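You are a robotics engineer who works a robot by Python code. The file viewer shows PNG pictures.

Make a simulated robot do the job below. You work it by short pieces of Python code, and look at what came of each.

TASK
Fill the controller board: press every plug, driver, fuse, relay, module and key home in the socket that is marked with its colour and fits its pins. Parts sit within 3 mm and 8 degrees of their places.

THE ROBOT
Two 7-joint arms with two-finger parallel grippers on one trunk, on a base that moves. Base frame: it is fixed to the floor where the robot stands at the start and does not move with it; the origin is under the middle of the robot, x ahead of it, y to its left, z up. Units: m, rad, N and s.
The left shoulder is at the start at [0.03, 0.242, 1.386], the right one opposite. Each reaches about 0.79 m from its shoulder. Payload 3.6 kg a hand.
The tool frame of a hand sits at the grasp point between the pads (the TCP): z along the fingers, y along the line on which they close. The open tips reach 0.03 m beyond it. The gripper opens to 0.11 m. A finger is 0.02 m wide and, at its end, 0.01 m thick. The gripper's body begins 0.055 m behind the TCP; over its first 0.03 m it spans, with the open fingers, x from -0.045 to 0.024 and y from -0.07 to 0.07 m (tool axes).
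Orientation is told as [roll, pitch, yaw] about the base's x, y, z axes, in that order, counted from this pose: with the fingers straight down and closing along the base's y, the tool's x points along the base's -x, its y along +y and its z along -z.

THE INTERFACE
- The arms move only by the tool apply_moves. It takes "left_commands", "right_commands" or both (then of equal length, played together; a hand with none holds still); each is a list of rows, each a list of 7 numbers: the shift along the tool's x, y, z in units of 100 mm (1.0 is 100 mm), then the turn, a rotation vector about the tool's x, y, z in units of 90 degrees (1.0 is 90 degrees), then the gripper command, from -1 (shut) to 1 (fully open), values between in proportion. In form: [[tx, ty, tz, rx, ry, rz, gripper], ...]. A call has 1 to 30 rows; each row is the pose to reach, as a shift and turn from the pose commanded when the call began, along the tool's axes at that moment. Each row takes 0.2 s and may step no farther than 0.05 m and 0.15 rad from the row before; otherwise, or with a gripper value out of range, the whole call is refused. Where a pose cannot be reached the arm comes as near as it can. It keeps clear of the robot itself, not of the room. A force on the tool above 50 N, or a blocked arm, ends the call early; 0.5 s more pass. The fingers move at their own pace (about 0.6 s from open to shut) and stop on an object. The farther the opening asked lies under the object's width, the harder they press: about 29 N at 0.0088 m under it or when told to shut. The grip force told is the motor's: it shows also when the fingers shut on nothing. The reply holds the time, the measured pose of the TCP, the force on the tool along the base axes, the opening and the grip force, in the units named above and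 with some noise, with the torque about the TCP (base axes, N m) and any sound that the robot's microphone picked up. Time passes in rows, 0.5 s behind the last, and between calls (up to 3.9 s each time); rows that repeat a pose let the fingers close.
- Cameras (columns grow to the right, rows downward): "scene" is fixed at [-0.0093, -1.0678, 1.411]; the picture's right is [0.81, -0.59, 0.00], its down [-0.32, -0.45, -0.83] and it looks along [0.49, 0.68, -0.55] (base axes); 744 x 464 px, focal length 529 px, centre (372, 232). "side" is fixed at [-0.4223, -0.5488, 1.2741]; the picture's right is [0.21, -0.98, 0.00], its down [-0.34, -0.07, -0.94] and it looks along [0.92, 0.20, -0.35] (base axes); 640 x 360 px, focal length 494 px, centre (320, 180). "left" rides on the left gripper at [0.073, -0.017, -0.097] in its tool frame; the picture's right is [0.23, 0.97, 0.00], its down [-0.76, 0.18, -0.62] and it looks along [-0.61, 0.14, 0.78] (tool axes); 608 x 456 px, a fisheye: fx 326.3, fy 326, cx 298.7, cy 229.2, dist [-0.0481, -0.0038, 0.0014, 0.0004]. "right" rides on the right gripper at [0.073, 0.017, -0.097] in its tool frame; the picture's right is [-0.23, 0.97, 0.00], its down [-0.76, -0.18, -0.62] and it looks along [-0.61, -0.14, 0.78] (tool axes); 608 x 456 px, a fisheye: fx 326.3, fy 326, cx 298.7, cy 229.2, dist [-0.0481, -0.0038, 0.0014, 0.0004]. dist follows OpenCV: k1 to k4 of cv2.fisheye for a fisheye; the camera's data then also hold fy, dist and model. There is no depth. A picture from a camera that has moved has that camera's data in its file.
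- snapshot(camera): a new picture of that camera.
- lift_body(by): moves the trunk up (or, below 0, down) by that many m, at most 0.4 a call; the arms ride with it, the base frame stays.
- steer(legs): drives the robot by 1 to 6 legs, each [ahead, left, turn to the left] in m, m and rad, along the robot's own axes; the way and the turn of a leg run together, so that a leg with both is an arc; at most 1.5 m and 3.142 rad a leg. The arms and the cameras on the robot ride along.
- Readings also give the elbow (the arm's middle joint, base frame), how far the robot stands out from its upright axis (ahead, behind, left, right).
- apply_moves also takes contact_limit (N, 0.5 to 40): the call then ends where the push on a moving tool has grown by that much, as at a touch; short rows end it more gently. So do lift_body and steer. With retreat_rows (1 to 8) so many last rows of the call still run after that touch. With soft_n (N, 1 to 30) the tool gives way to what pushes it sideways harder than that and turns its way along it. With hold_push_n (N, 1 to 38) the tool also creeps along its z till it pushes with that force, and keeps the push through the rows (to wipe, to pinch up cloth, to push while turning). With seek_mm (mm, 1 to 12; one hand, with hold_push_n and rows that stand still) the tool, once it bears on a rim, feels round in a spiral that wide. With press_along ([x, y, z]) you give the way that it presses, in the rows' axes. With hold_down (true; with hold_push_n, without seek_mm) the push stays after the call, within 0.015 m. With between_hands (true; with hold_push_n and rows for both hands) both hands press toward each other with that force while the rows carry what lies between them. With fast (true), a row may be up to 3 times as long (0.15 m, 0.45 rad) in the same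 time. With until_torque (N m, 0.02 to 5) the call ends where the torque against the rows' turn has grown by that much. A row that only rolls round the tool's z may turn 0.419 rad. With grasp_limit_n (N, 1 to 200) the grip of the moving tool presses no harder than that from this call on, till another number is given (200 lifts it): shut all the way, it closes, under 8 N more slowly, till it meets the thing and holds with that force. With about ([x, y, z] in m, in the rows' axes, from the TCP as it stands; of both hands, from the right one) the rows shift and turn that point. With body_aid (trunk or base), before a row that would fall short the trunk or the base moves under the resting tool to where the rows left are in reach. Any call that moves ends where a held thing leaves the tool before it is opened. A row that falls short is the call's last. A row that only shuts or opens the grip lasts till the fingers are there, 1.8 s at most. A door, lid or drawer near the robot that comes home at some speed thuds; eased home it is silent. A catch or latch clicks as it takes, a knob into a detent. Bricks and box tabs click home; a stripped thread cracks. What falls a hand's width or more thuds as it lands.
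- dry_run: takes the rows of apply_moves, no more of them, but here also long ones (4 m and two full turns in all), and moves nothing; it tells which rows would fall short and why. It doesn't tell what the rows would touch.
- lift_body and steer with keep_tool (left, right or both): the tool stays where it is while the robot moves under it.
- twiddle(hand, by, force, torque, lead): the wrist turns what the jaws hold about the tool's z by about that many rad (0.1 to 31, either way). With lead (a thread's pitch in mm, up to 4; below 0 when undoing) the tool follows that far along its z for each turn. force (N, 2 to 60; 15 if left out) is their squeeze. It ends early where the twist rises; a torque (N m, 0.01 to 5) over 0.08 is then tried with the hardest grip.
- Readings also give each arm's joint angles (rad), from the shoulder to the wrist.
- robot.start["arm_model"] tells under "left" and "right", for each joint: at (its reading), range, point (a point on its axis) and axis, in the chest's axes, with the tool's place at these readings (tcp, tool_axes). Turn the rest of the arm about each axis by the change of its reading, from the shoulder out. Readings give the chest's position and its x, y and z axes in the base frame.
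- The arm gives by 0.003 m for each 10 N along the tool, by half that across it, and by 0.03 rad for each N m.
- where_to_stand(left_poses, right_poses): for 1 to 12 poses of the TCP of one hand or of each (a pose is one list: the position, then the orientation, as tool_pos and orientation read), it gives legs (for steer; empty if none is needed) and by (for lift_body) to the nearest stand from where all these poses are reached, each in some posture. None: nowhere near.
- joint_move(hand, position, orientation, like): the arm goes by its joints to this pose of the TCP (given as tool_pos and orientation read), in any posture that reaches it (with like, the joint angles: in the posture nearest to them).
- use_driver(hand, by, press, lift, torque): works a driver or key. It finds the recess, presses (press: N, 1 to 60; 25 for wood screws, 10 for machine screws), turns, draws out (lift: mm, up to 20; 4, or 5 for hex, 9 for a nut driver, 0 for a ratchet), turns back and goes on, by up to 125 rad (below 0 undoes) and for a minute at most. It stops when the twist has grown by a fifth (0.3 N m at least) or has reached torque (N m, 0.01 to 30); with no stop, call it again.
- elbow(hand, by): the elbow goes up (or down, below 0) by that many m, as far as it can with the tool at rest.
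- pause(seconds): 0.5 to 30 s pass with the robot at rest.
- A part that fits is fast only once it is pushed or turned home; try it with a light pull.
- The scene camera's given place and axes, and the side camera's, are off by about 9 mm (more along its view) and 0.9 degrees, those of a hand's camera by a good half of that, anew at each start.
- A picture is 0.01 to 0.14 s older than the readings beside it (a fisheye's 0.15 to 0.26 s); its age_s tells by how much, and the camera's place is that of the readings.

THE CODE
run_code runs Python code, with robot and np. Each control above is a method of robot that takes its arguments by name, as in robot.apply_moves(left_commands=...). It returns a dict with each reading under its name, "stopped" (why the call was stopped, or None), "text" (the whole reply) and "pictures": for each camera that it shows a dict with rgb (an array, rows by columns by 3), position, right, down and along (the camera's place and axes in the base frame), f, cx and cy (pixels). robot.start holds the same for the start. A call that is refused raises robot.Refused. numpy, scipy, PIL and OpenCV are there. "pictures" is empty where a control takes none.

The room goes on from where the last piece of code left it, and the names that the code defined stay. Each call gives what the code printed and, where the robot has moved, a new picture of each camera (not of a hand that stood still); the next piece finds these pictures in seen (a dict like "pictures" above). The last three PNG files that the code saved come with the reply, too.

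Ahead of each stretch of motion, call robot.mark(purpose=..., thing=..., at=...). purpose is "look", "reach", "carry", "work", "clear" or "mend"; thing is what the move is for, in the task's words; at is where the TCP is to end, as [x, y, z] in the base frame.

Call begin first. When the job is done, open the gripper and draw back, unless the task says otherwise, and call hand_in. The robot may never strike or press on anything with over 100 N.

Request:
begin()

```text
The code runs in /workdir/runs/start0.
t: 0.0
left_tool_pos: [0.3477, -0.014, 1.1491]
left_orientation: [0.0, 0.001, -0.002]
left_contact_force: [-0.2, 0.5, -0.2]
left_ft_torque: [0.02, 0.01, -0.01]
left_opening: 0.1099
left_grip_force: 0.1
left_joint angles: [1.55, 0.194, -1.67, 1.838, 2.049, -1.782, 2.204]
left_elbow: [0.3412, 0.2756, 1.3675]
right_tool_pos: [0.3586, -0.4177, 1.1209]
right_orientation: [0.0, 0.0, 0.001]
right_contact_force: [-0.8, 0.0, -0.6]
right_ft_torque: [0.01, -0.02, -0.05]
right_opening: 0.11
right_grip_force: 0.2
right_joint angles: [0.236, 0.846, 0.037, 1.974, 2.81, 2.861, 2.159]
right_elbow: [0.1008, -0.4763, 1.1913]
trunk travel left (down, up): [-0.5, 0.263]
robot x, y, heading: [-0.001, -0.0006, 0.001]
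stands out: [0.417, 0.27, 0.327, 0.55]
chest position: [0.0105, -0.0013, 1.3858]
chest axes: [[0.9996, 0.0, -0.0282], [0.0, 1.0, 0.0002], [0.0282, -0.0002, 0.9996]]
at 0 s; pictures: scene, right, left, side
```

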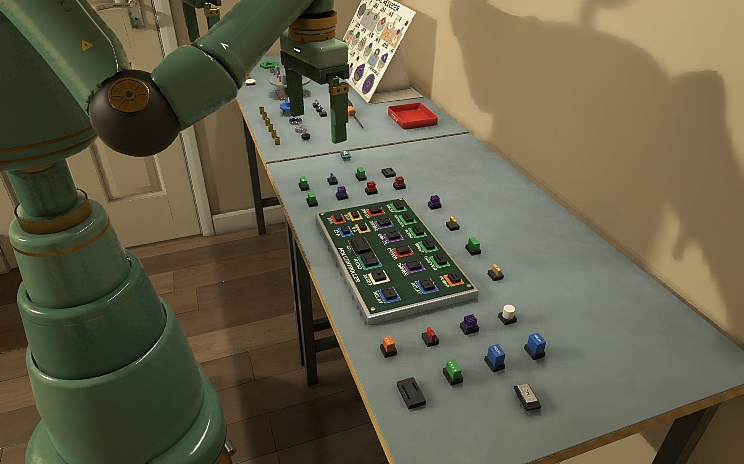

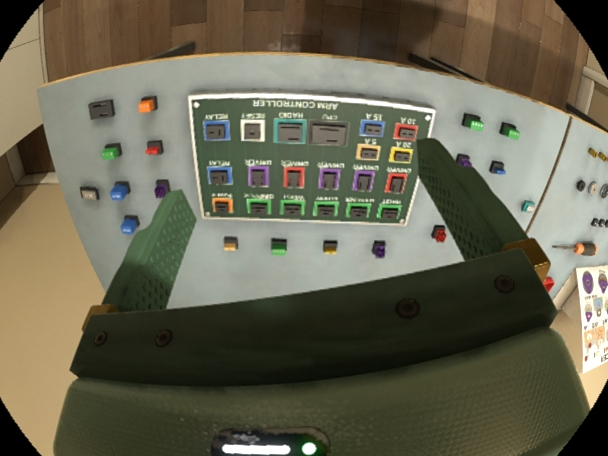

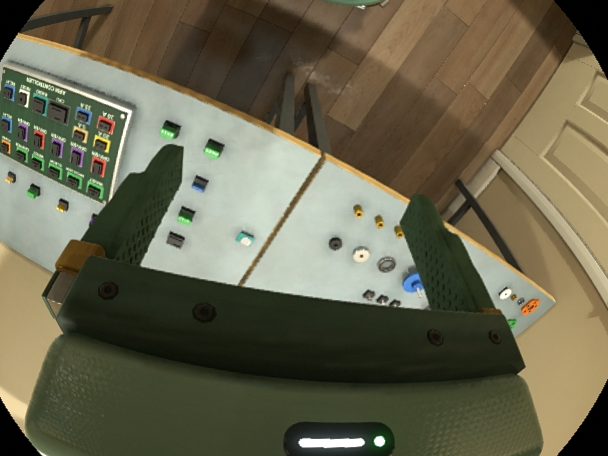

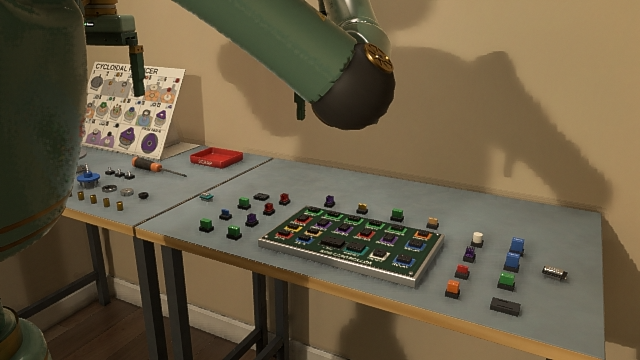

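```python
import numpy as np, cv2
from PIL import Image
print(robot.start.keys())
for k,v in robot.start.items():
    if k not in('pictures','text'): print(k,v)
for c,p in robot.start['pictures'].items():
    print(c,{k:(v if k!='rgb' else v.shape) for k,v in p.items()})
def save(img,name,box=None,s=1):
    if box is not None:
        x0,y0,x1,y1=box; img=img[y0:y1,x0:x1]
    img=cv2.resize(img,None,fx=s,fy=s,interpolation=cv2.INTER_CUBIC)
    Image.fromarray(img).save(name)
P=robot.start['pictures']
save(P['scene']['rgb'],'a.png',(280,130,570,430),4)
save(P['right']['rgb'],'b.png',(60,70,560,280),3)
save(P['side']['rgb'],'c.png',(180,170,600,330),4)
```

```text
dict_keys(['stopped', 'text', 't', 'left_tool_pos', 'left_orientation', 'left_contact_force', 'left_ft_torque', 'left_opening', 'left_grip_force', 'left_joint angles', 'left_elbow', 'right_tool_pos', 'right_orientation', 'right_contact_force', 'right_ft_torque', 'right_opening', 'right_grip_force', 'right_joint angles', 'right_elbow', 'trunk travel left (down, up)', 'robot x, y, heading', 'stands out', 'chest position', 'chest axes', 'pictures', 'arm_model'])
stopped None
t 0.0
left_tool_pos [0.3477, -0.014, 1.1491]
left_orientation [0.0, 0.001, -0.002]
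left_contact_force [-0.2, 0.5, -0.2]
left_ft_torque [0.02, 0.01, -0.01]
left_opening 0.1099
left_grip_force 0.1
left_joint angles [1.55, 0.194, -1.67, 1.838, 2.049, -1.782, 2.204]
left_elbow [0.3412, 0.2756, 1.3675]
right_tool_pos [0.3586, -0.4177, 1.1209]
right_orientation [0.0, 0.0, 0.001]
right_contact_force [-0.8, 0.0, -0.6]
right_ft_torque [0.01, -0.02, -0.05]
right_opening 0.11
right_grip_force 0.2
right_joint angles [0.236, 0.846, 0.037, 1.974, 2.81, 2.861, 2.159]
right_elbow [0.1008, -0.4763, 1.1913]
trunk travel left (down, up) [-0.5, 0.263]
robot x, y, heading [-0.001, -0.0006, 0.001]
stands out [0.417, 0.27, 0.327, 0.55]
chest position [0.0105, -0.0013, 1.3858]
chest axes [[0.9996, 0.0, -0.0282], [0.0, 1.0, 0.0002], [0.0282, -0.0002, 0.9996]]
arm_model {'left': {'at': [1.5495, 0.19408, -1.67063, 1.83731, 2.04954, -1.78268, 2.20383], 'range': [[-1.15192, 2.96706], [-0.40143, 2.56563], [-2.56563, 2.56563], [0.03491, 2.51327], [-2.86234, 2.86234], [-2.86234, 2.86234], [-3.00197, 3.00197]], 'point': [[0.0195, 0.1739, 0.0002], [0.0195, 0.242, 0.0002], [0.1113, 0.26, -0.0017], [0.3311, 0.2736, -0.0092], [0.3532, 0.1801, -0.0193], [0.3385, -0.0143, -0.0378], [0.34, -0.0143, -0.0928]], 'axis': [[0.0, -1.0, 0.0002], [0.0209, 0.0002, 0.9998], [-0.981, -0.1928, 0.0206], [-0.04, 0.0977, -0.9944], [0.0753, 0.9927, 0.0945], [-0.7121, 0.5122, 0.4801], [-0.0282, 0.0002, 0.9996]], 'slides': [False, False, False, False, False, False, False], 'tcp': [0.3438, -0.0144, -0.2277], 'tool_axes': [[-0.9996, -0.0003, -0.0282], [-0.0003, 1.0, -0.0002], [0.0282, -0.0002, -0.9996]]}, 'right': {'at': [0.23649, 0.84579, 0.03752, 1.97362, 2.80928, 2.86007, 2.1581], 'range': [[-1.15192, 2.96706], [-0.40143, 2.56563], [-2.56563, 2.56563], [0.03491, 2.51327], [-2.86234, 2.86234], [-2.86234, 2.86234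], [-3.00197, 3.00197]], 'point': [[0.0195, -0.1734, 0.0003], [0.0195, -0.2415, 0.0003], [0.034, -0.3115, -0.06], [0.0961, -0.4758, -0.1932], [0.1875, -0.4712, -0.162], [0.3494, -0.4182, -0.0653], [0.3509, -0.4182, -0.1203]], 'axis': [[0.0, -1.0, 0.0002], [-0.9721, 0.0, -0.2346], [0.1556, -0.7486, -0.6445], [-0.2119, -0.6625, 0.7184], [0.8266, 0.2707, 0.4934], [0.7342, 0.4803, -0.4798], [0.0279, 0.0001, -0.9996]], 'slides': [False, False, False, False, False, False, False], 'tcp': [0.3547, -0.4181, -0.2553], 'tool_axes': [[-0.9996, -0.0006, -0.0279], [-0.0006, 1.0, 0.0001], [0.0279, 0.0001, -0.9996]]}}
scene {'position': array([-0.0093, -1.0678,  1.411 ]), 'right': array([ 0.8097, -0.5869,  0.    ]), 'down': array([-0.3234, -0.4462, -0.8344]), 'along': array([ 0.4897,  0.6756, -0.5511]), 'f': 528.6, 'cx': 372.0, 'cy': 232.0, 'age_s': 0.066, 'rgb': (464, 744, 3)}
right {'position': array([ 0.285 , -0.3997,  1.2197]), 'right': array([2.260e-01, 9.741e-01, 1.000e-04]), 'down': array([ 0.7628, -0.177 ,  0.6219]), 'along': array([ 0.6059, -0.1404, -0.783 ]), 'f': 326.3, 'cx': 298.7, 'cy': 229.2, 'fy': 326.0, 'dist': array([-0.0481, -0.0038,  0.0014,  0.0004]), 'model': 'fisheye', 'age_s': 0.203, 'rgb': (456, 608, 3)}
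left {'position': array([ 0.2745, -0.0309,  1.246 ]), 'right': array([-2.285e-01,  9.736e-01,  8.000e-04]), 'down': array([0.7615, 0.1782, 0.6232]), 'along': array([ 0.6066,  0.143 , -0.782 ]), 'f': 326.3, 'cx': 298.7, 'cy': 229.2, 'fy': 326.0, 'dist': array([-0.0481, -0.0038,  0.0014,  0.0004]), 'model': 'fisheye', 'age_s': 0.228, 'rgb': (456, 608, 3)}
side {'position': array([-0.4223, -0.5488,  1.2741]), 'right': array([ 0.2089, -0.9779,  0.    ]), 'down': array([-0.3405, -0.0727, -0.9374]), 'along': array([ 0.9168,  0.1958, -0.3482]), 'f': 494.5, 'cx': 320.0, 'cy': 180.0, 'age_s': 0.057, 'rgb': (360, 640, 3)}
at 0 s; pictures: a.png, b.png, c.png
```

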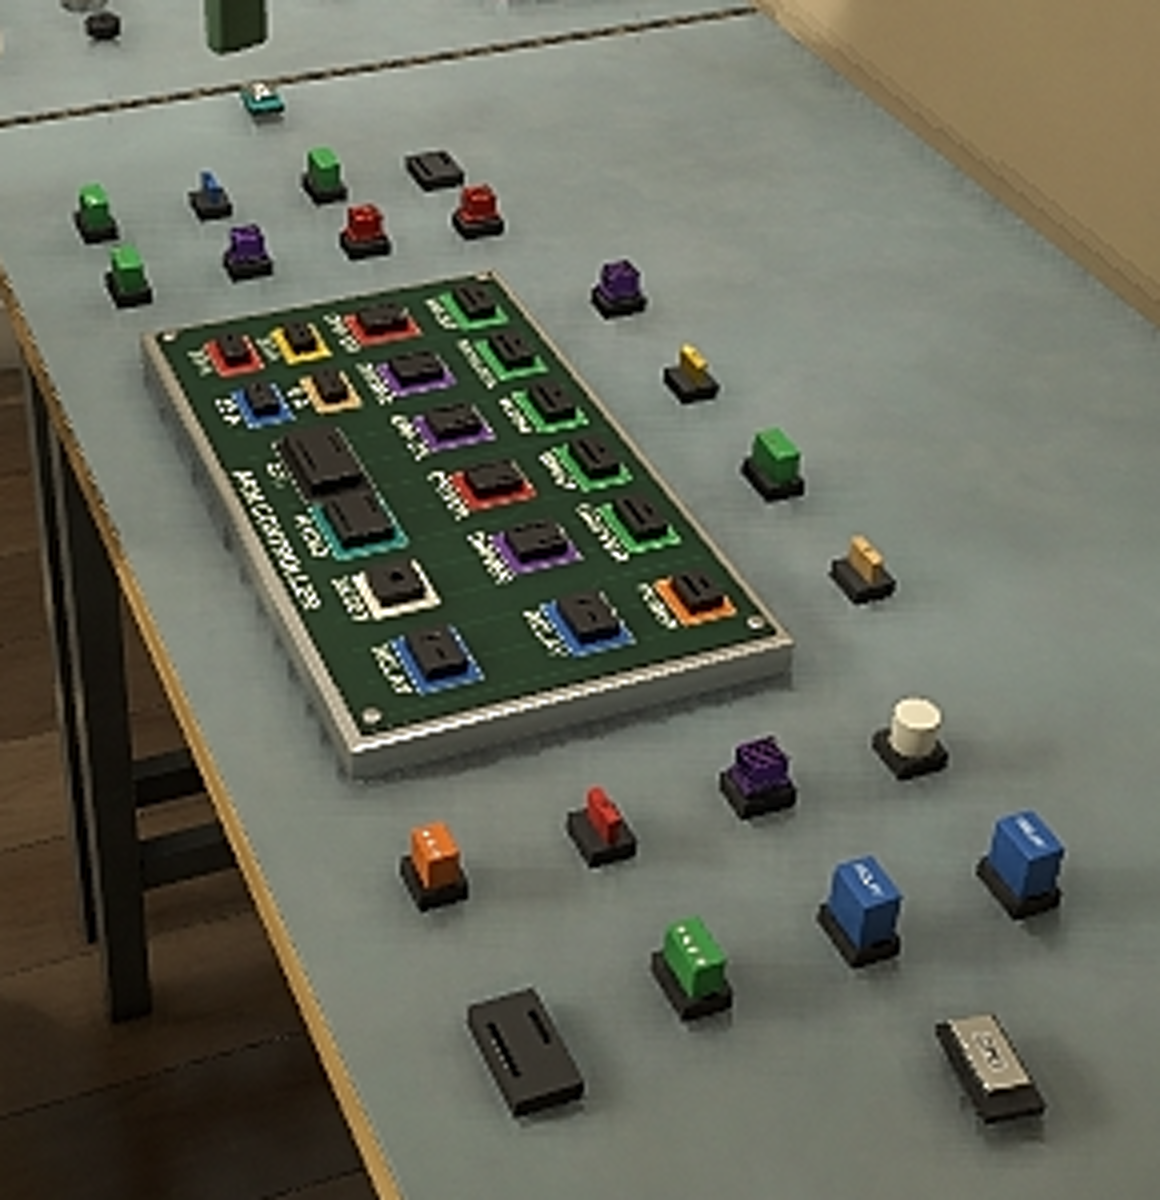

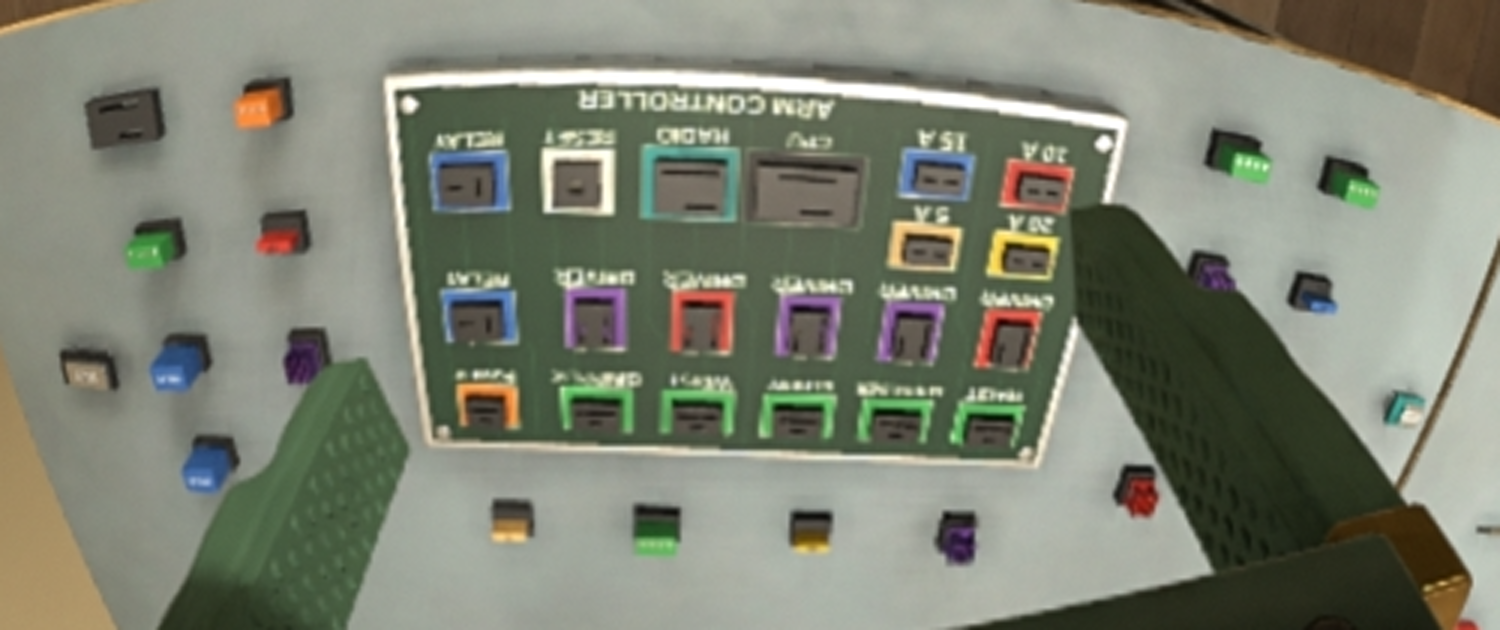

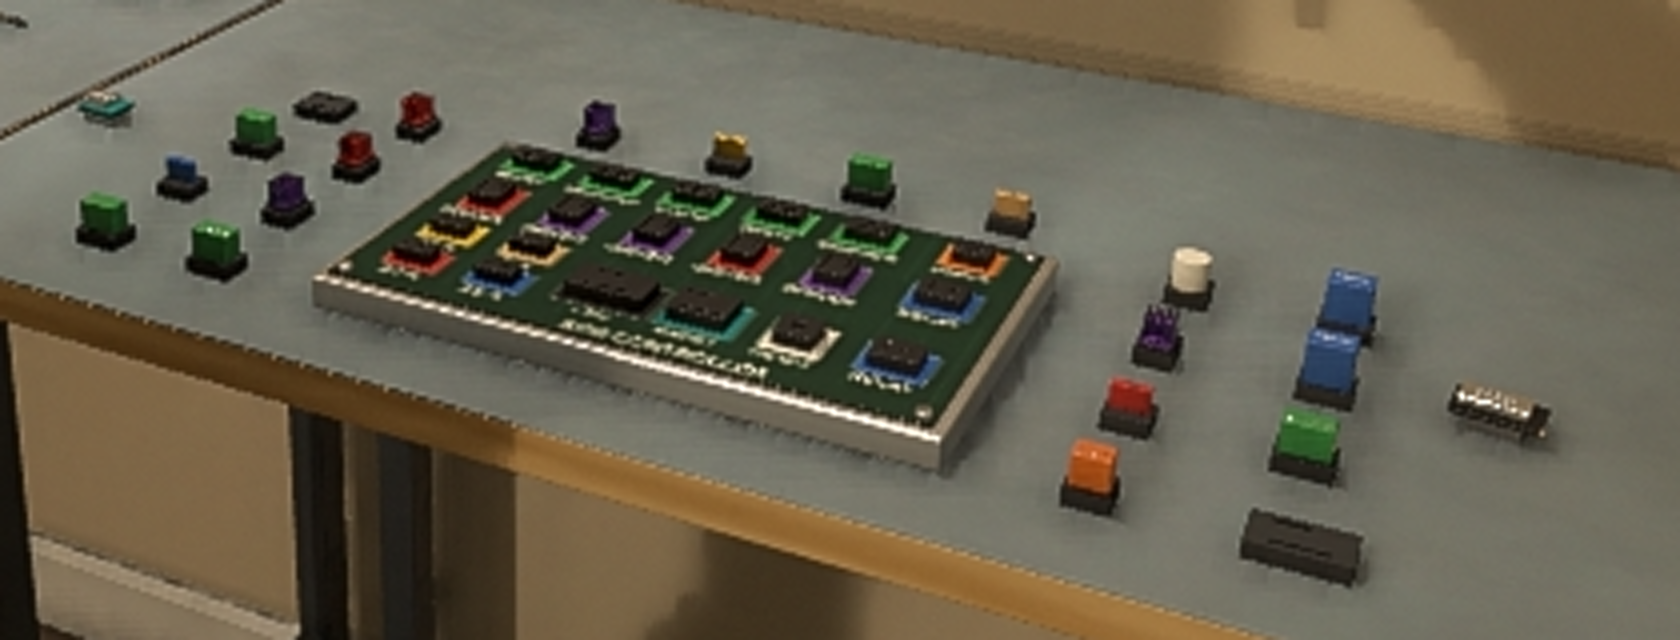

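```python
import time, pickle
t0=time.time()
def snap(cam,n=1):
    acc=[];ps=[]
    for i in range(n):
        r=robot.snapshot(camera=cam); p=r['pictures'][cam]; acc.append(p['rgb'].astype(np.float32)); ps.append(p)
    q=dict(ps[-1]); q['rgb']=np.clip(np.mean(acc,0)+.5,0,255).astype(np.uint8); q['f32']=np.mean(acc,0)
    for k in('position','right','down','along'): q[k]=np.mean([p[k] for p in ps],0)
    q['reply']={k:v for k,v in r.items() if k!='pictures'}
    q['sd']=float(np.std(acc,0).mean())
    q['psd']=np.std([p['position'] for p in ps],0)
    return q
S0={c:snap(c,6) for c in ['scene','side','right','left']}
print(time.time()-t0)
for c in S0: print(c,S0[c]['sd'],S0[c]['psd'],S0[c]['position'])
print(S0['left']['reply'])
save(S0['scene']['rgb'],'a.png',(280,130,570,430),4)
save(S0['right']['rgb'],'b.png',(180,80,450,240),6)
save(S0['left']['rgb'],'c.png',(0,50,300,280),5)
```

```text
14.263202667236328
scene 0.6605744957923889 [1.73472348e-18 0.00000000e+00 2.22044605e-16] [-0.0093 -1.0678  1.411 ]
side 0.6631484627723694 [5.55111512e-17 0.00000000e+00 0.00000000e+00] [-0.4223 -0.5488  1.2741]
right 4.358353137969971 [0.00000000e+00 0.00000000e+00 2.22044605e-16] [ 0.285  -0.3997  1.2197]
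left 4.774580001831055 [0.00000000e+00 0.00000000e+00 2.22044605e-16] [ 0.2745 -0.0309  1.246 ]
{'stopped': None, 'text': 'taken', 'taken': ''}
at 0 s; pictures: a.png, b.png, c.png
```

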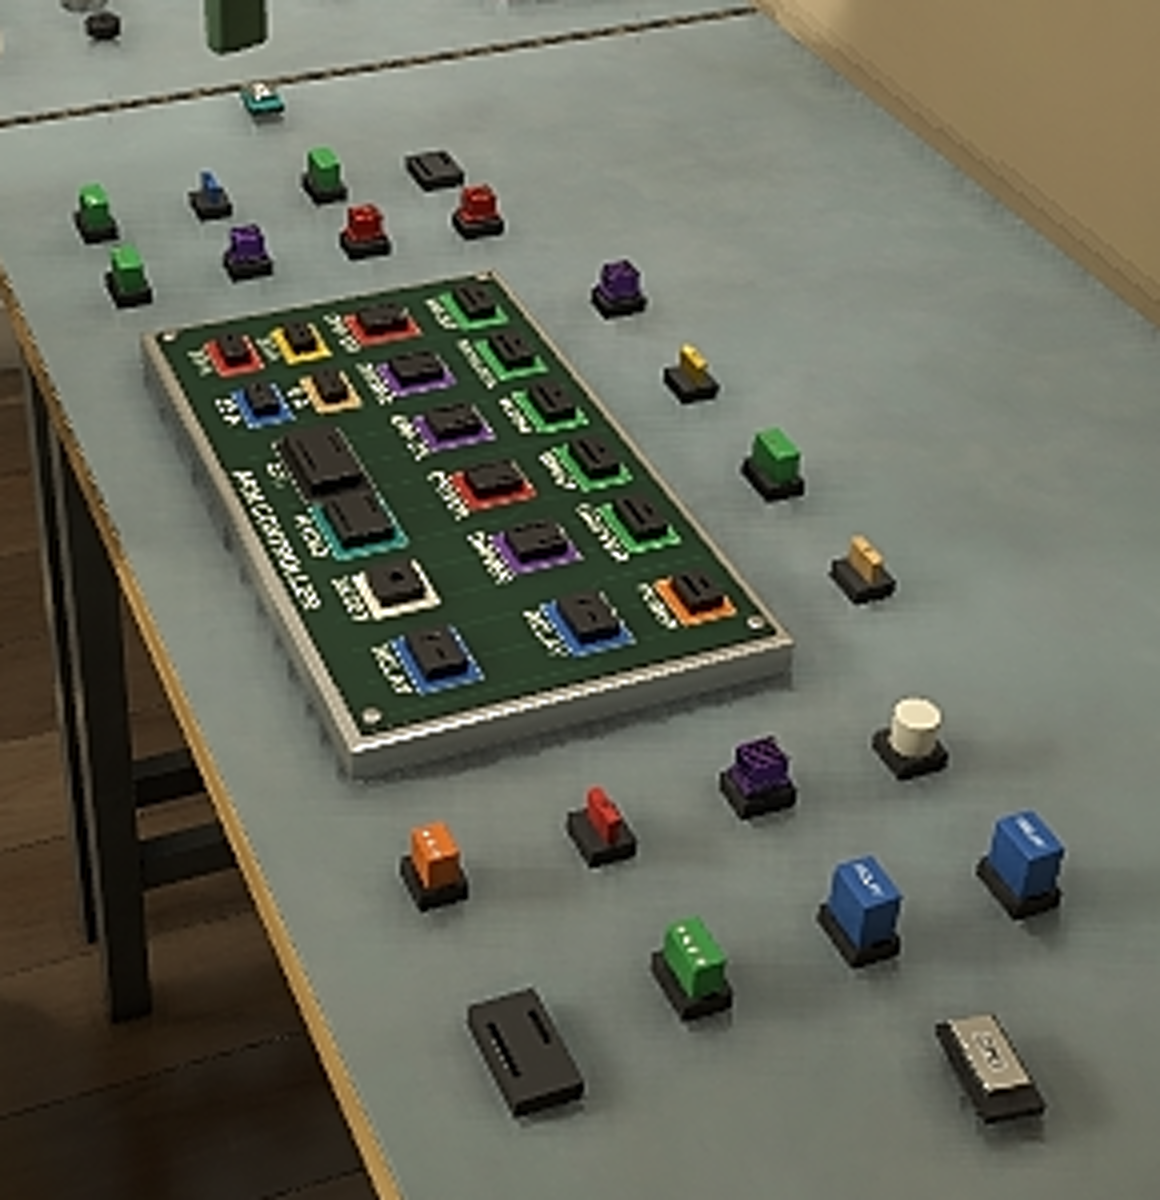

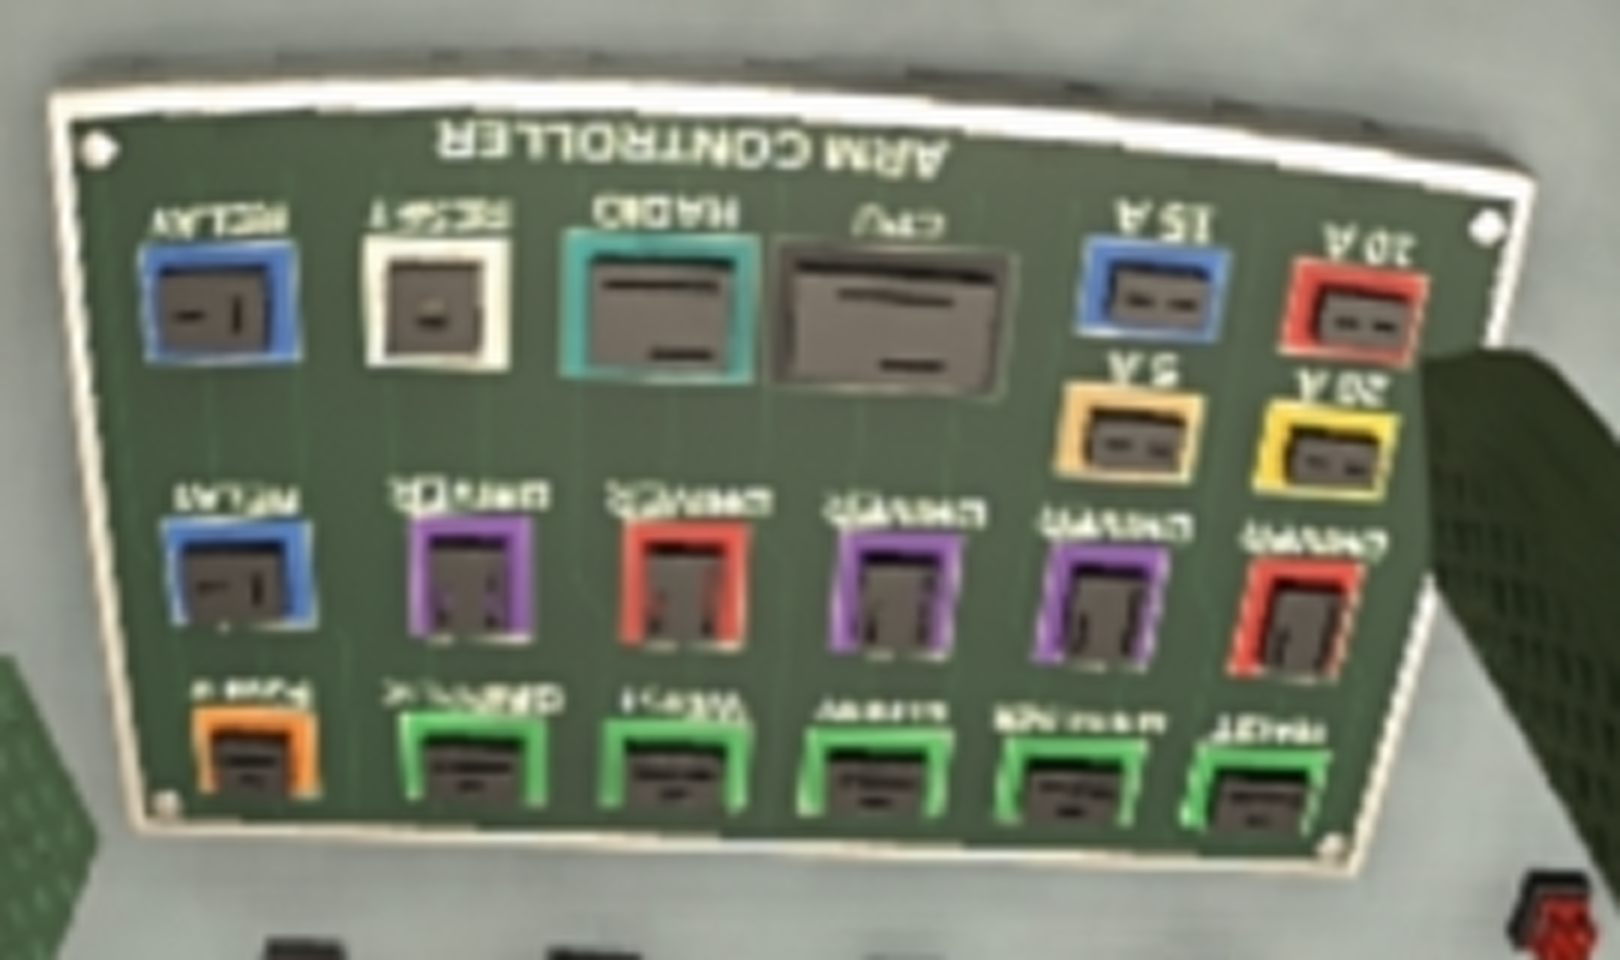

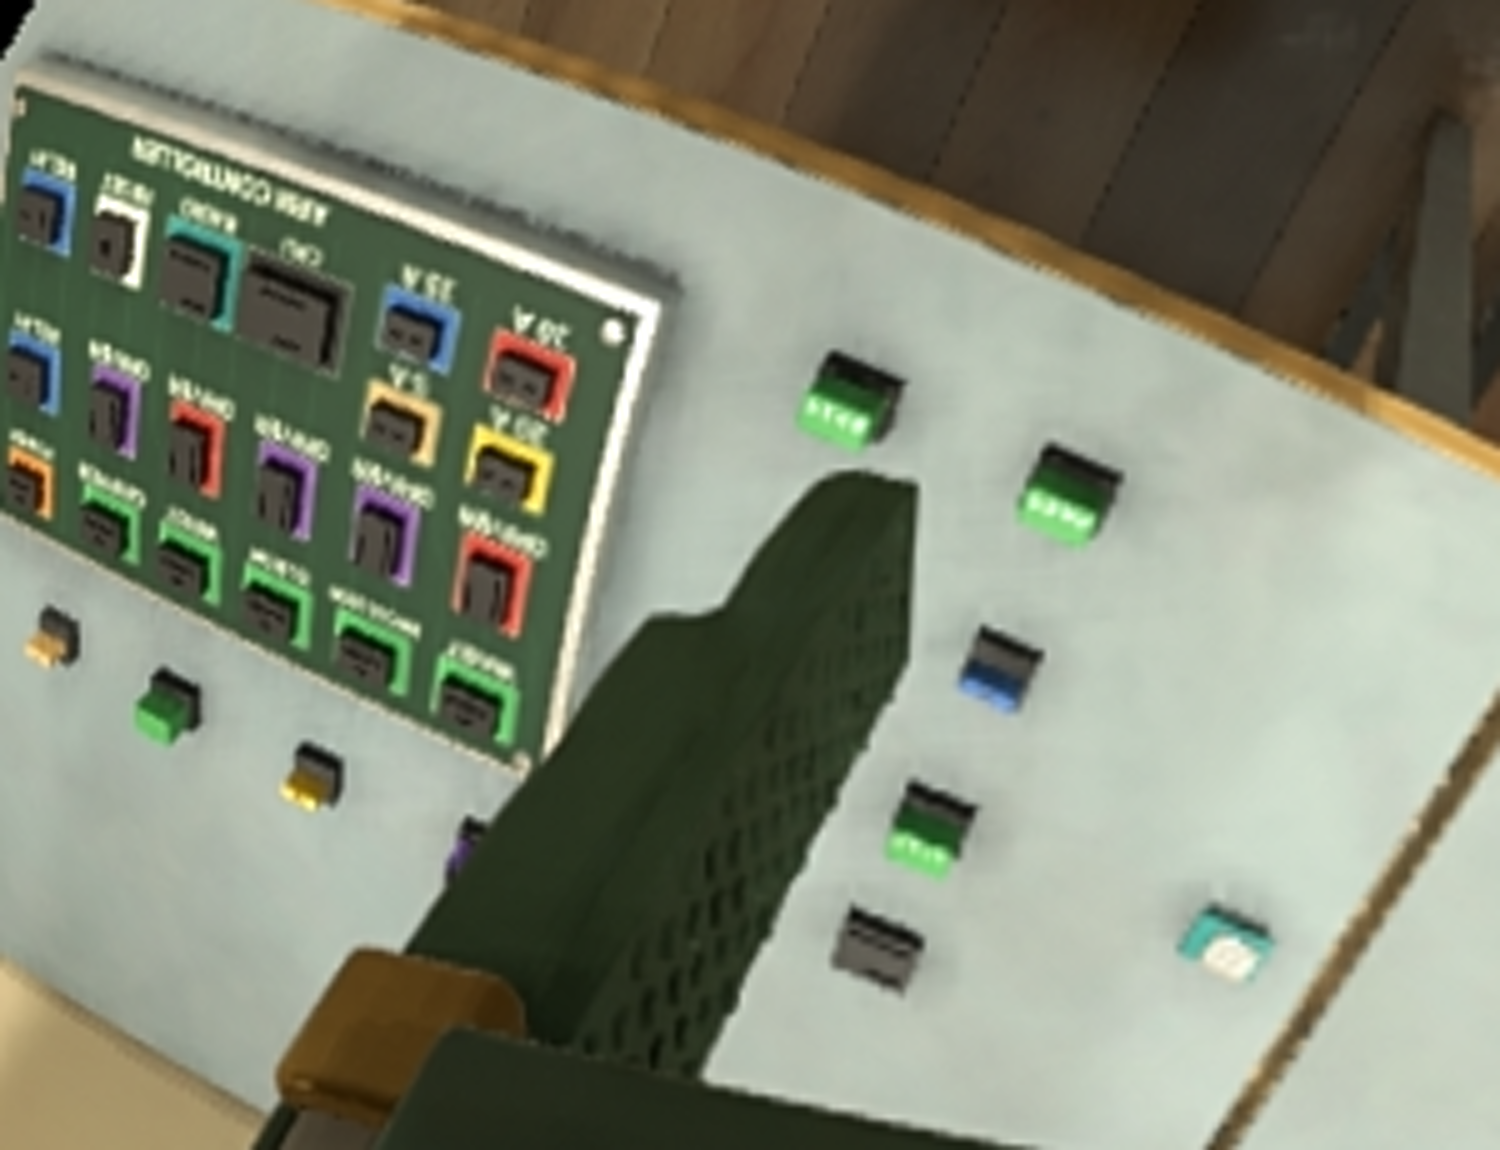

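```python
from scipy.spatial.transform import Rotation as Rot
from scipy.optimize import least_squares
def camR(c):
    R=np.array([c['right'],c['down'],c['along']],float)
    u,s,vt=np.linalg.svd(R); return u@vt
def proj(c,X):
    X=np.asarray(X,float); p=(X-c['position'])@camR(c).T
    if 'dist' in c:
        r=np.hypot(p[...,0],p[...,1])+1e-12; th=np.arctan2(r,p[...,2]); k=c['dist']; t2=th*th
        td=th*(1+t2*(k[0]+t2*(k[1]+t2*(k[2]+t2*k[3]))))
        return np.stack([c['cx']+c['f']*td*p[...,0]/r,c['cy']+c['fy']*td*p[...,1]/r],-1)
    return np.stack([c['cx']+c['f']*p[...,0]/p[...,2],c['cy']+c['f']*p[...,1]/p[...,2]],-1)
def ray(c,uv):
    uv=np.asarray(uv,float)
    x=(uv[...,0]-c['cx'])/c['f']; y=(uv[...,1]-c['cy'])/c.get('fy',c['f'])
    if 'dist' in c:
        td=np.hypot(x,y)+1e-12; th=td.copy(); k=c['dist']
        for i in range(12):
            t2=th*th; th=td/(1+t2*(k[0]+t2*(k[1]+t2*(k[2]+t2*k[3]))))
        d=np.stack([np.sin(th)*x/td,np.sin(th)*y/td,np.cos(th)],-1)
    else:
        d=np.stack([x,y,np.ones_like(x)],-1); d/=np.linalg.norm(d,axis=-1,keepdims=True)
    return d@camR(c)
def onz(c,uv,z):
    d=ray(c,uv); t=(z-c['position'][2])/d[...,2]; return c['position']+d*t[...,None]
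def tri(obs):
    A=np.zeros((3,3));b=np.zeros(3)
    for c,uv in obs:
        d=ray(c,uv); M=np.eye(3)-np.outer(d,d); A+=M;b+=M@c['position']
    X=np.linalg.solve(A,b); return X,[np.round(proj(c,X)-uv,1) for c,uv in obs]
def un(u,v,x0,y0,s): return np.array([x0+(u+.5)/s-.5,y0+(v+.5)/s-.5])
sc=lambda u,v:un(u,v,280,130,4); rt=lambda u,v:un(u,v,180,80,6); lf=lambda u,v:un(u,v,0,50,5); sd=lambda u,v:un(u,v,180,170,4)
scr={'nr':dict(scene=sc(371,716),right=rt(98,148),side=sd(923,412),left=lf(20,106)),
 'nl':dict(scene=sc(168,337),right=rt(1487,227),side=sd(344,267),left=lf(612,330)),
 'fr':dict(scene=sc(755,623),right=rt(167,803),side=sd(1030,258)),
 'fl':dict(scene=sc(484,278),right=rt(1333,848),left=lf(521,762))}
for k,o in scr.items():
    print(k,tri([(S0[c],uv) for c,uv in o.items()]))
    if 'left' in o: print('  hands',tri([(S0[c],o[c]) for c in('left','right')]))
    print('  sc+r',tri([(S0[c],o[c]) for c in('scene','right')]))
```

```text
nr (array([ 0.36467525, -0.54724738,  0.82588893]), [array([-2. ,  6.6]), array([4.1, 1.1]), array([ 1.4, -7. ]), array([ 0.8, -1.7])])
  hands (array([ 0.36531231, -0.55335476,  0.82282997]), [array([ 0.1, -1.6]), array([0.7, 2.2])])
  sc+r (array([ 0.36291405, -0.54859798,  0.83969954]), [array([-2.5,  1.1]), array([-0.3,  3.3])])
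nl (array([ 0.44710599, -0.25476281,  0.82659485]), [array([-1.6,  7.1]), array([4.9, 1.7]), array([ 2.5, -6.4]), array([ 1.7, -1.6])])
  hands (array([ 0.44879429, -0.25978124,  0.82187051]), [array([ 0.3, -1.9]), array([0.4, 2.1])])
  sc+r (array([ 0.43672687, -0.27291983,  0.85487229]), [array([-2.1,  0.8]), array([-0.6,  3.4])])
fr (array([ 0.5317624 , -0.59531409,  0.82411476]), [array([-2.7,  7.1]), array([3.5, 0.7]), array([ 1.3, -5.6])])
  sc+r (array([ 0.5283154 , -0.59676875,  0.83720894]), [array([-2.8,  2.4]), array([-0. ,  4.2])])
fl (array([ 0.61337978, -0.30563873,  0.83546267]), [array([-2.2,  4.4]), array([3.5, 5. ]), array([-2. ,  0.6])])
  hands (array([ 0.61707636, -0.30773704,  0.8229118 ]), [array([ 0.4, -1.9]), array([0.4, 2.2])])
  sc+r (array([ 0.60370982, -0.31431191,  0.84700496]), [array([-3.1,  2.7]), array([-0.1,  5.8])])
at 0 s; pictures: none, as the robot has not moved
```

```python
def frame(o,yaw):
    # board frame: a = away from robot, b = to the left
    c,s=np.cos(yaw),np.sin(yaw); return np.array([[c,-s,0],[s,c,0],[0,0,1]]),np.array([o[0],o[1],0.])
BR,BO=frame((0.490,-0.431),np.radians(-15.85))
def W(a,b,z): 
    a,b,z=np.broadcast_arrays(a,b,z); return np.stack([a,b,z],-1)@BR.T+BO
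def B(X): return (np.asarray(X)-BO)@BR
def topview(c,z,a0,a1,b0,b1,ppm,grid=None):
    # picture: up = +a, left = +b
    aa=np.arange(a1,a0,-1/ppm); bb=np.arange(b1,b0,-1/ppm)
    A_,B_=np.meshgrid(aa,bb,indexing='ij'); uv=proj(c,W(A_,B_,z)).astype(np.float32)
    im=cv2.remap(c['rgb'],uv[...,0],uv[...,1],cv2.INTER_CUBIC)
    if grid:
        for a in np.arange(np.ceil(a0/grid)*grid,a1,grid):
            y=int(round((a1-a)*ppm)); cv2.line(im,(0,y),(12,y),(255,255,0),1); cv2.putText(im,'%.0f'%(a*1000),(14,y+4),0,.4,(255,255,0),1)
        for b in np.arange(np.ceil(b0/grid)*grid,b1,grid):
            x=int(round((b1-b)*ppm)); cv2.line(im,(x,0),(x,12),(255,255,0),1); cv2.putText(im,'%.0f'%(b*1000),(x-12,24),0,.4,(255,255,0),1)
    return im
Image.fromarray(topview(S0['right'],0.823,-.2,.22,-.42,.42,2000,.05)).save('a.png')
Image.fromarray(topview(S0['left'],0.823,-.2,.22,-.42,.42,2000,.05)).save('b.png')
Image.fromarray(topview(S0['scene'],0.823,-.2,.22,-.42,.42,2000,.05)).save('c.png')
```

```text
at 0 s; pictures: a.png, b.png, c.png
```

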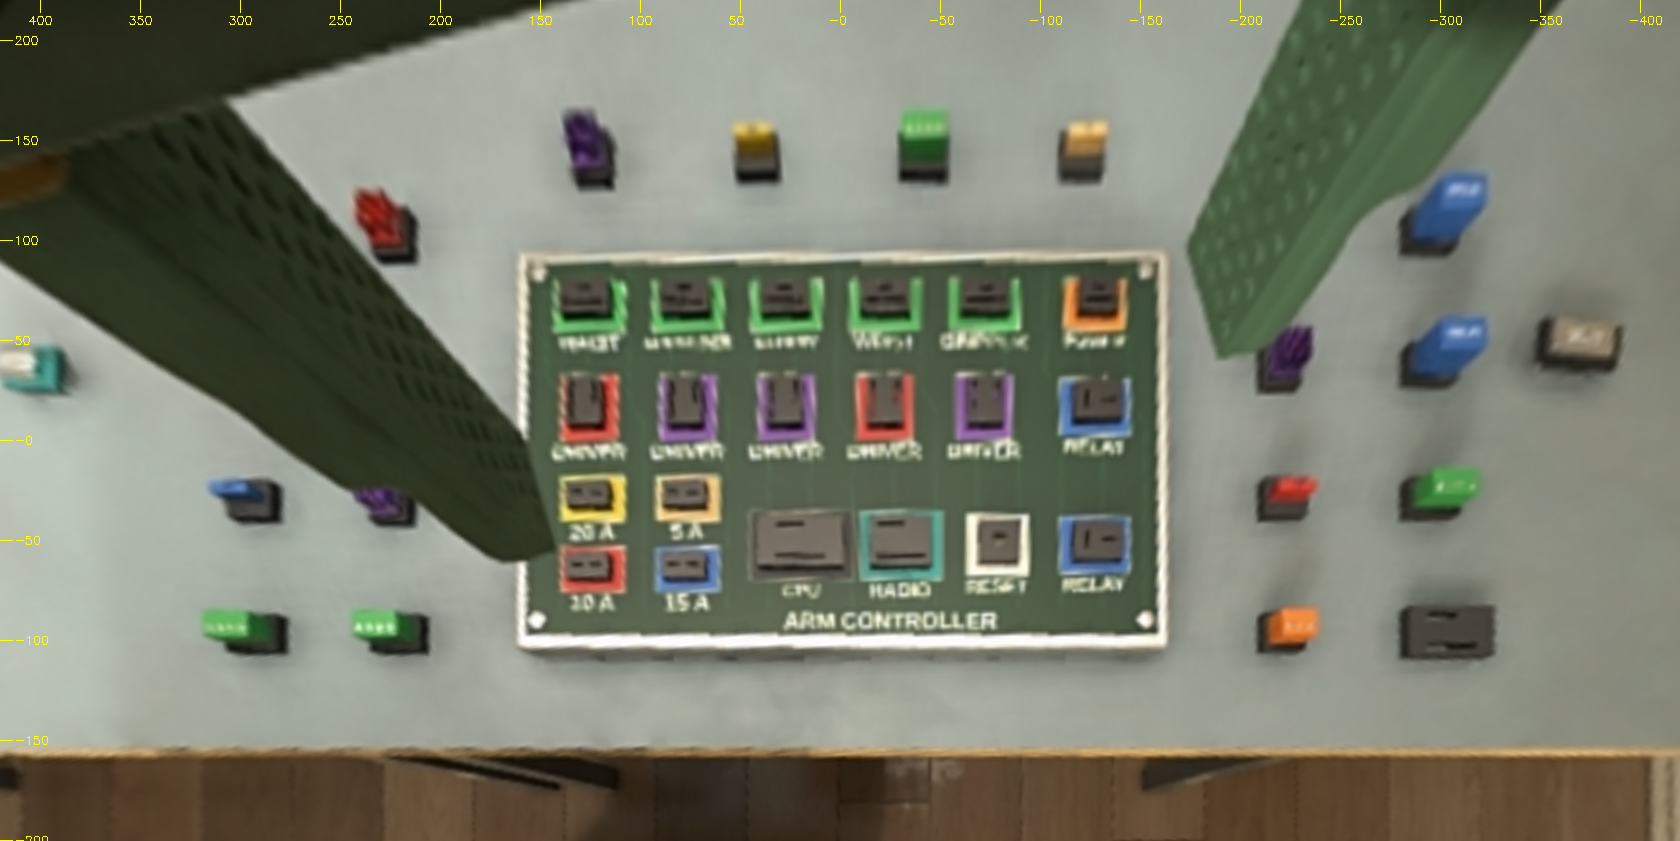

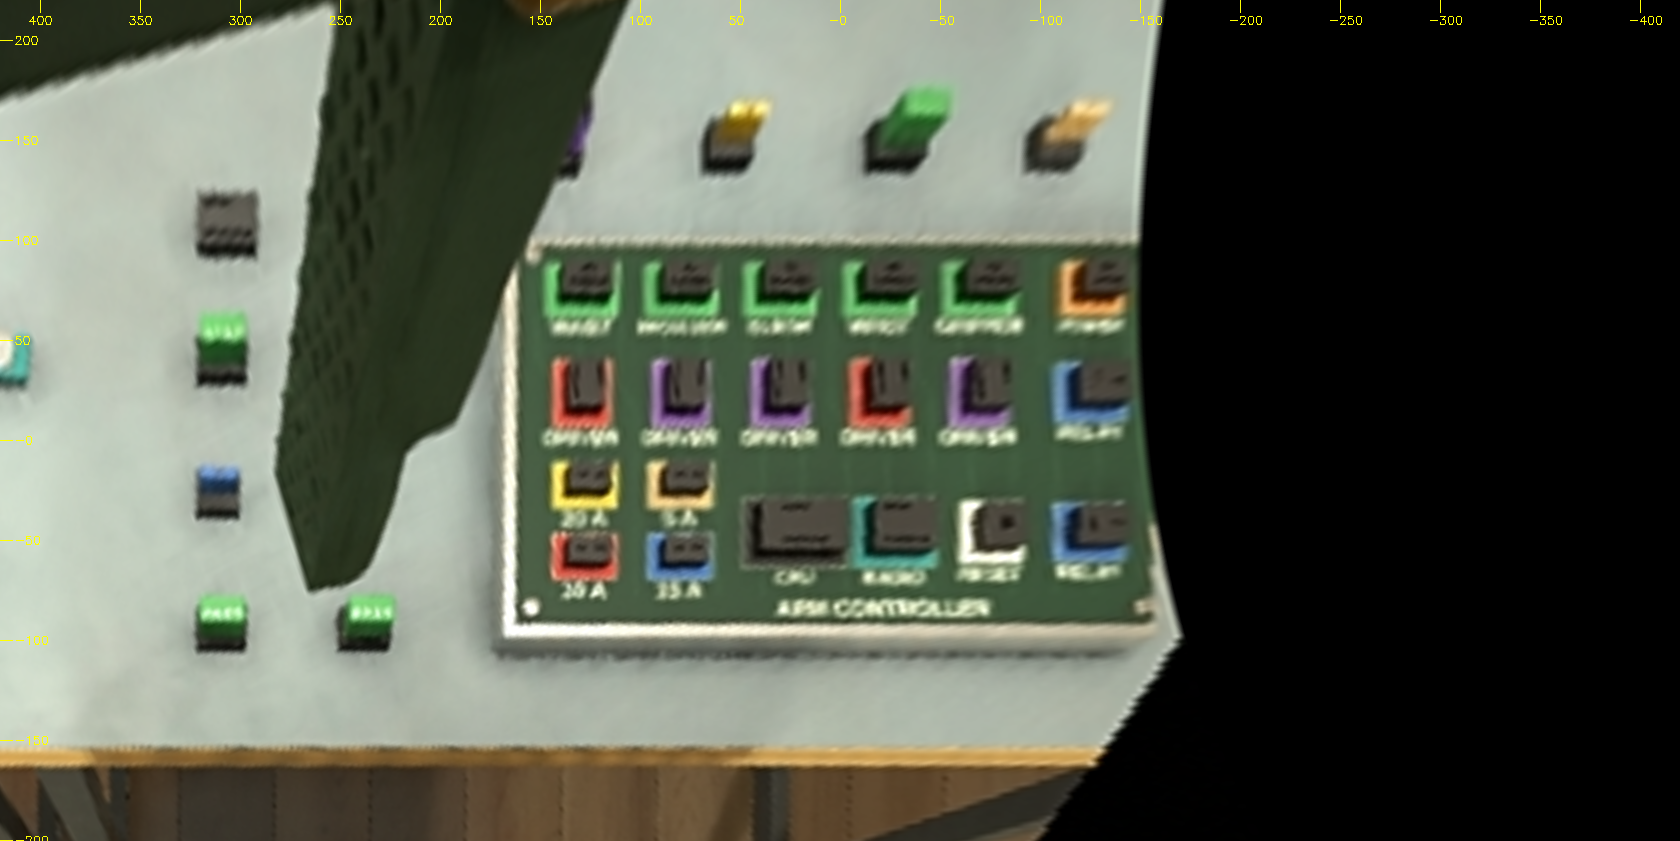

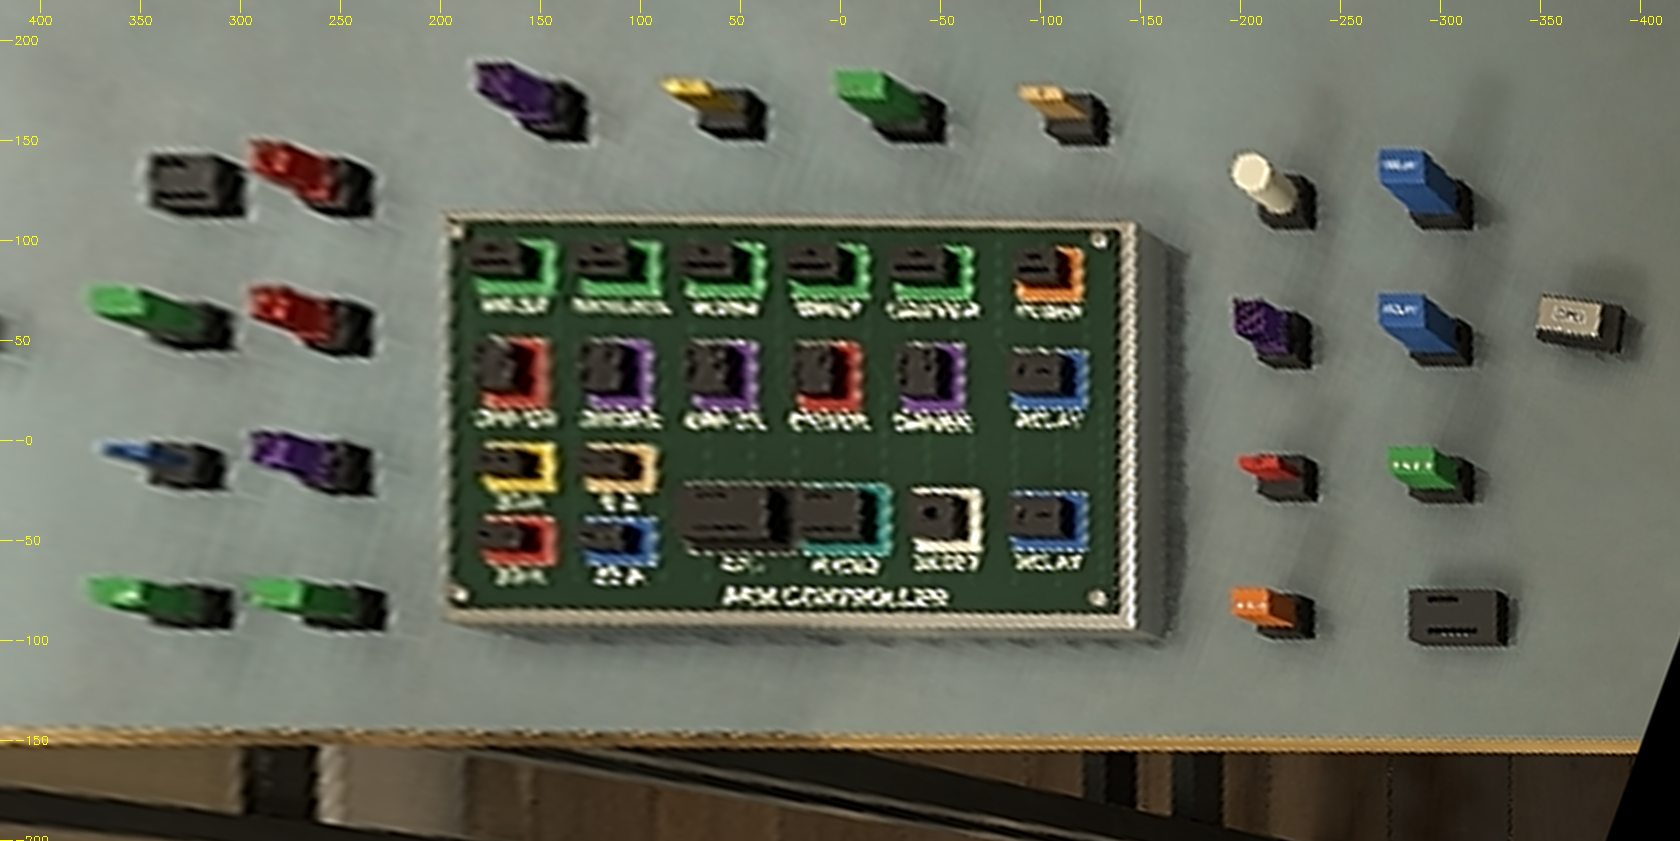

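```python
Y0=np.radians(-15.85)
def pose(a,b,z,yaw): return list(np.round(W(a/1e3,b/1e3,z),4))+[0,0,float(Y0+np.radians(yaw))]
def ws(**k):
    r=robot.where_to_stand(**k); print(r['text'])
z=0.85
allp=[(-93,302),(111,227),(40,410),(148,127),(148,-124),(111,-302),(47,-380),(-93,-302),(-62,124),(-50,-127)]
for yaw in(0,90):
    ws(right_poses=[pose(a,b,z,yaw) for a,b in allp])
Lp=[(-93,302),(111,227),(40,410),(148,127),(148,43),(70,-72),(-50,-30),(-62,124)]
Rp=[(148,-124),(111,-302),(47,-380),(-93,-302),(-62,124),(-50,-127),(70,27),(-26,76)]
for yaw in(0,90):
    ws(left_poses=[pose(a,b,z,-yaw) for a,b in Lp],right_poses=[pose(a,b,z,yaw) for a,b in Rp])
print(B([0,0,0]))
```

```text
legs: [[0.225, -0.225, 0.0], [0.0, 0.0, 0.524]]
by: -0.1
legs: [[0.225, -0.225, 0.0], [0.0, 0.0, 0.524]]
by: -0.1
legs: None
by: None
legs: None
by: None
[-0.58908486  0.28078467  0.        ]
at 0 s; pictures: scene, side
```

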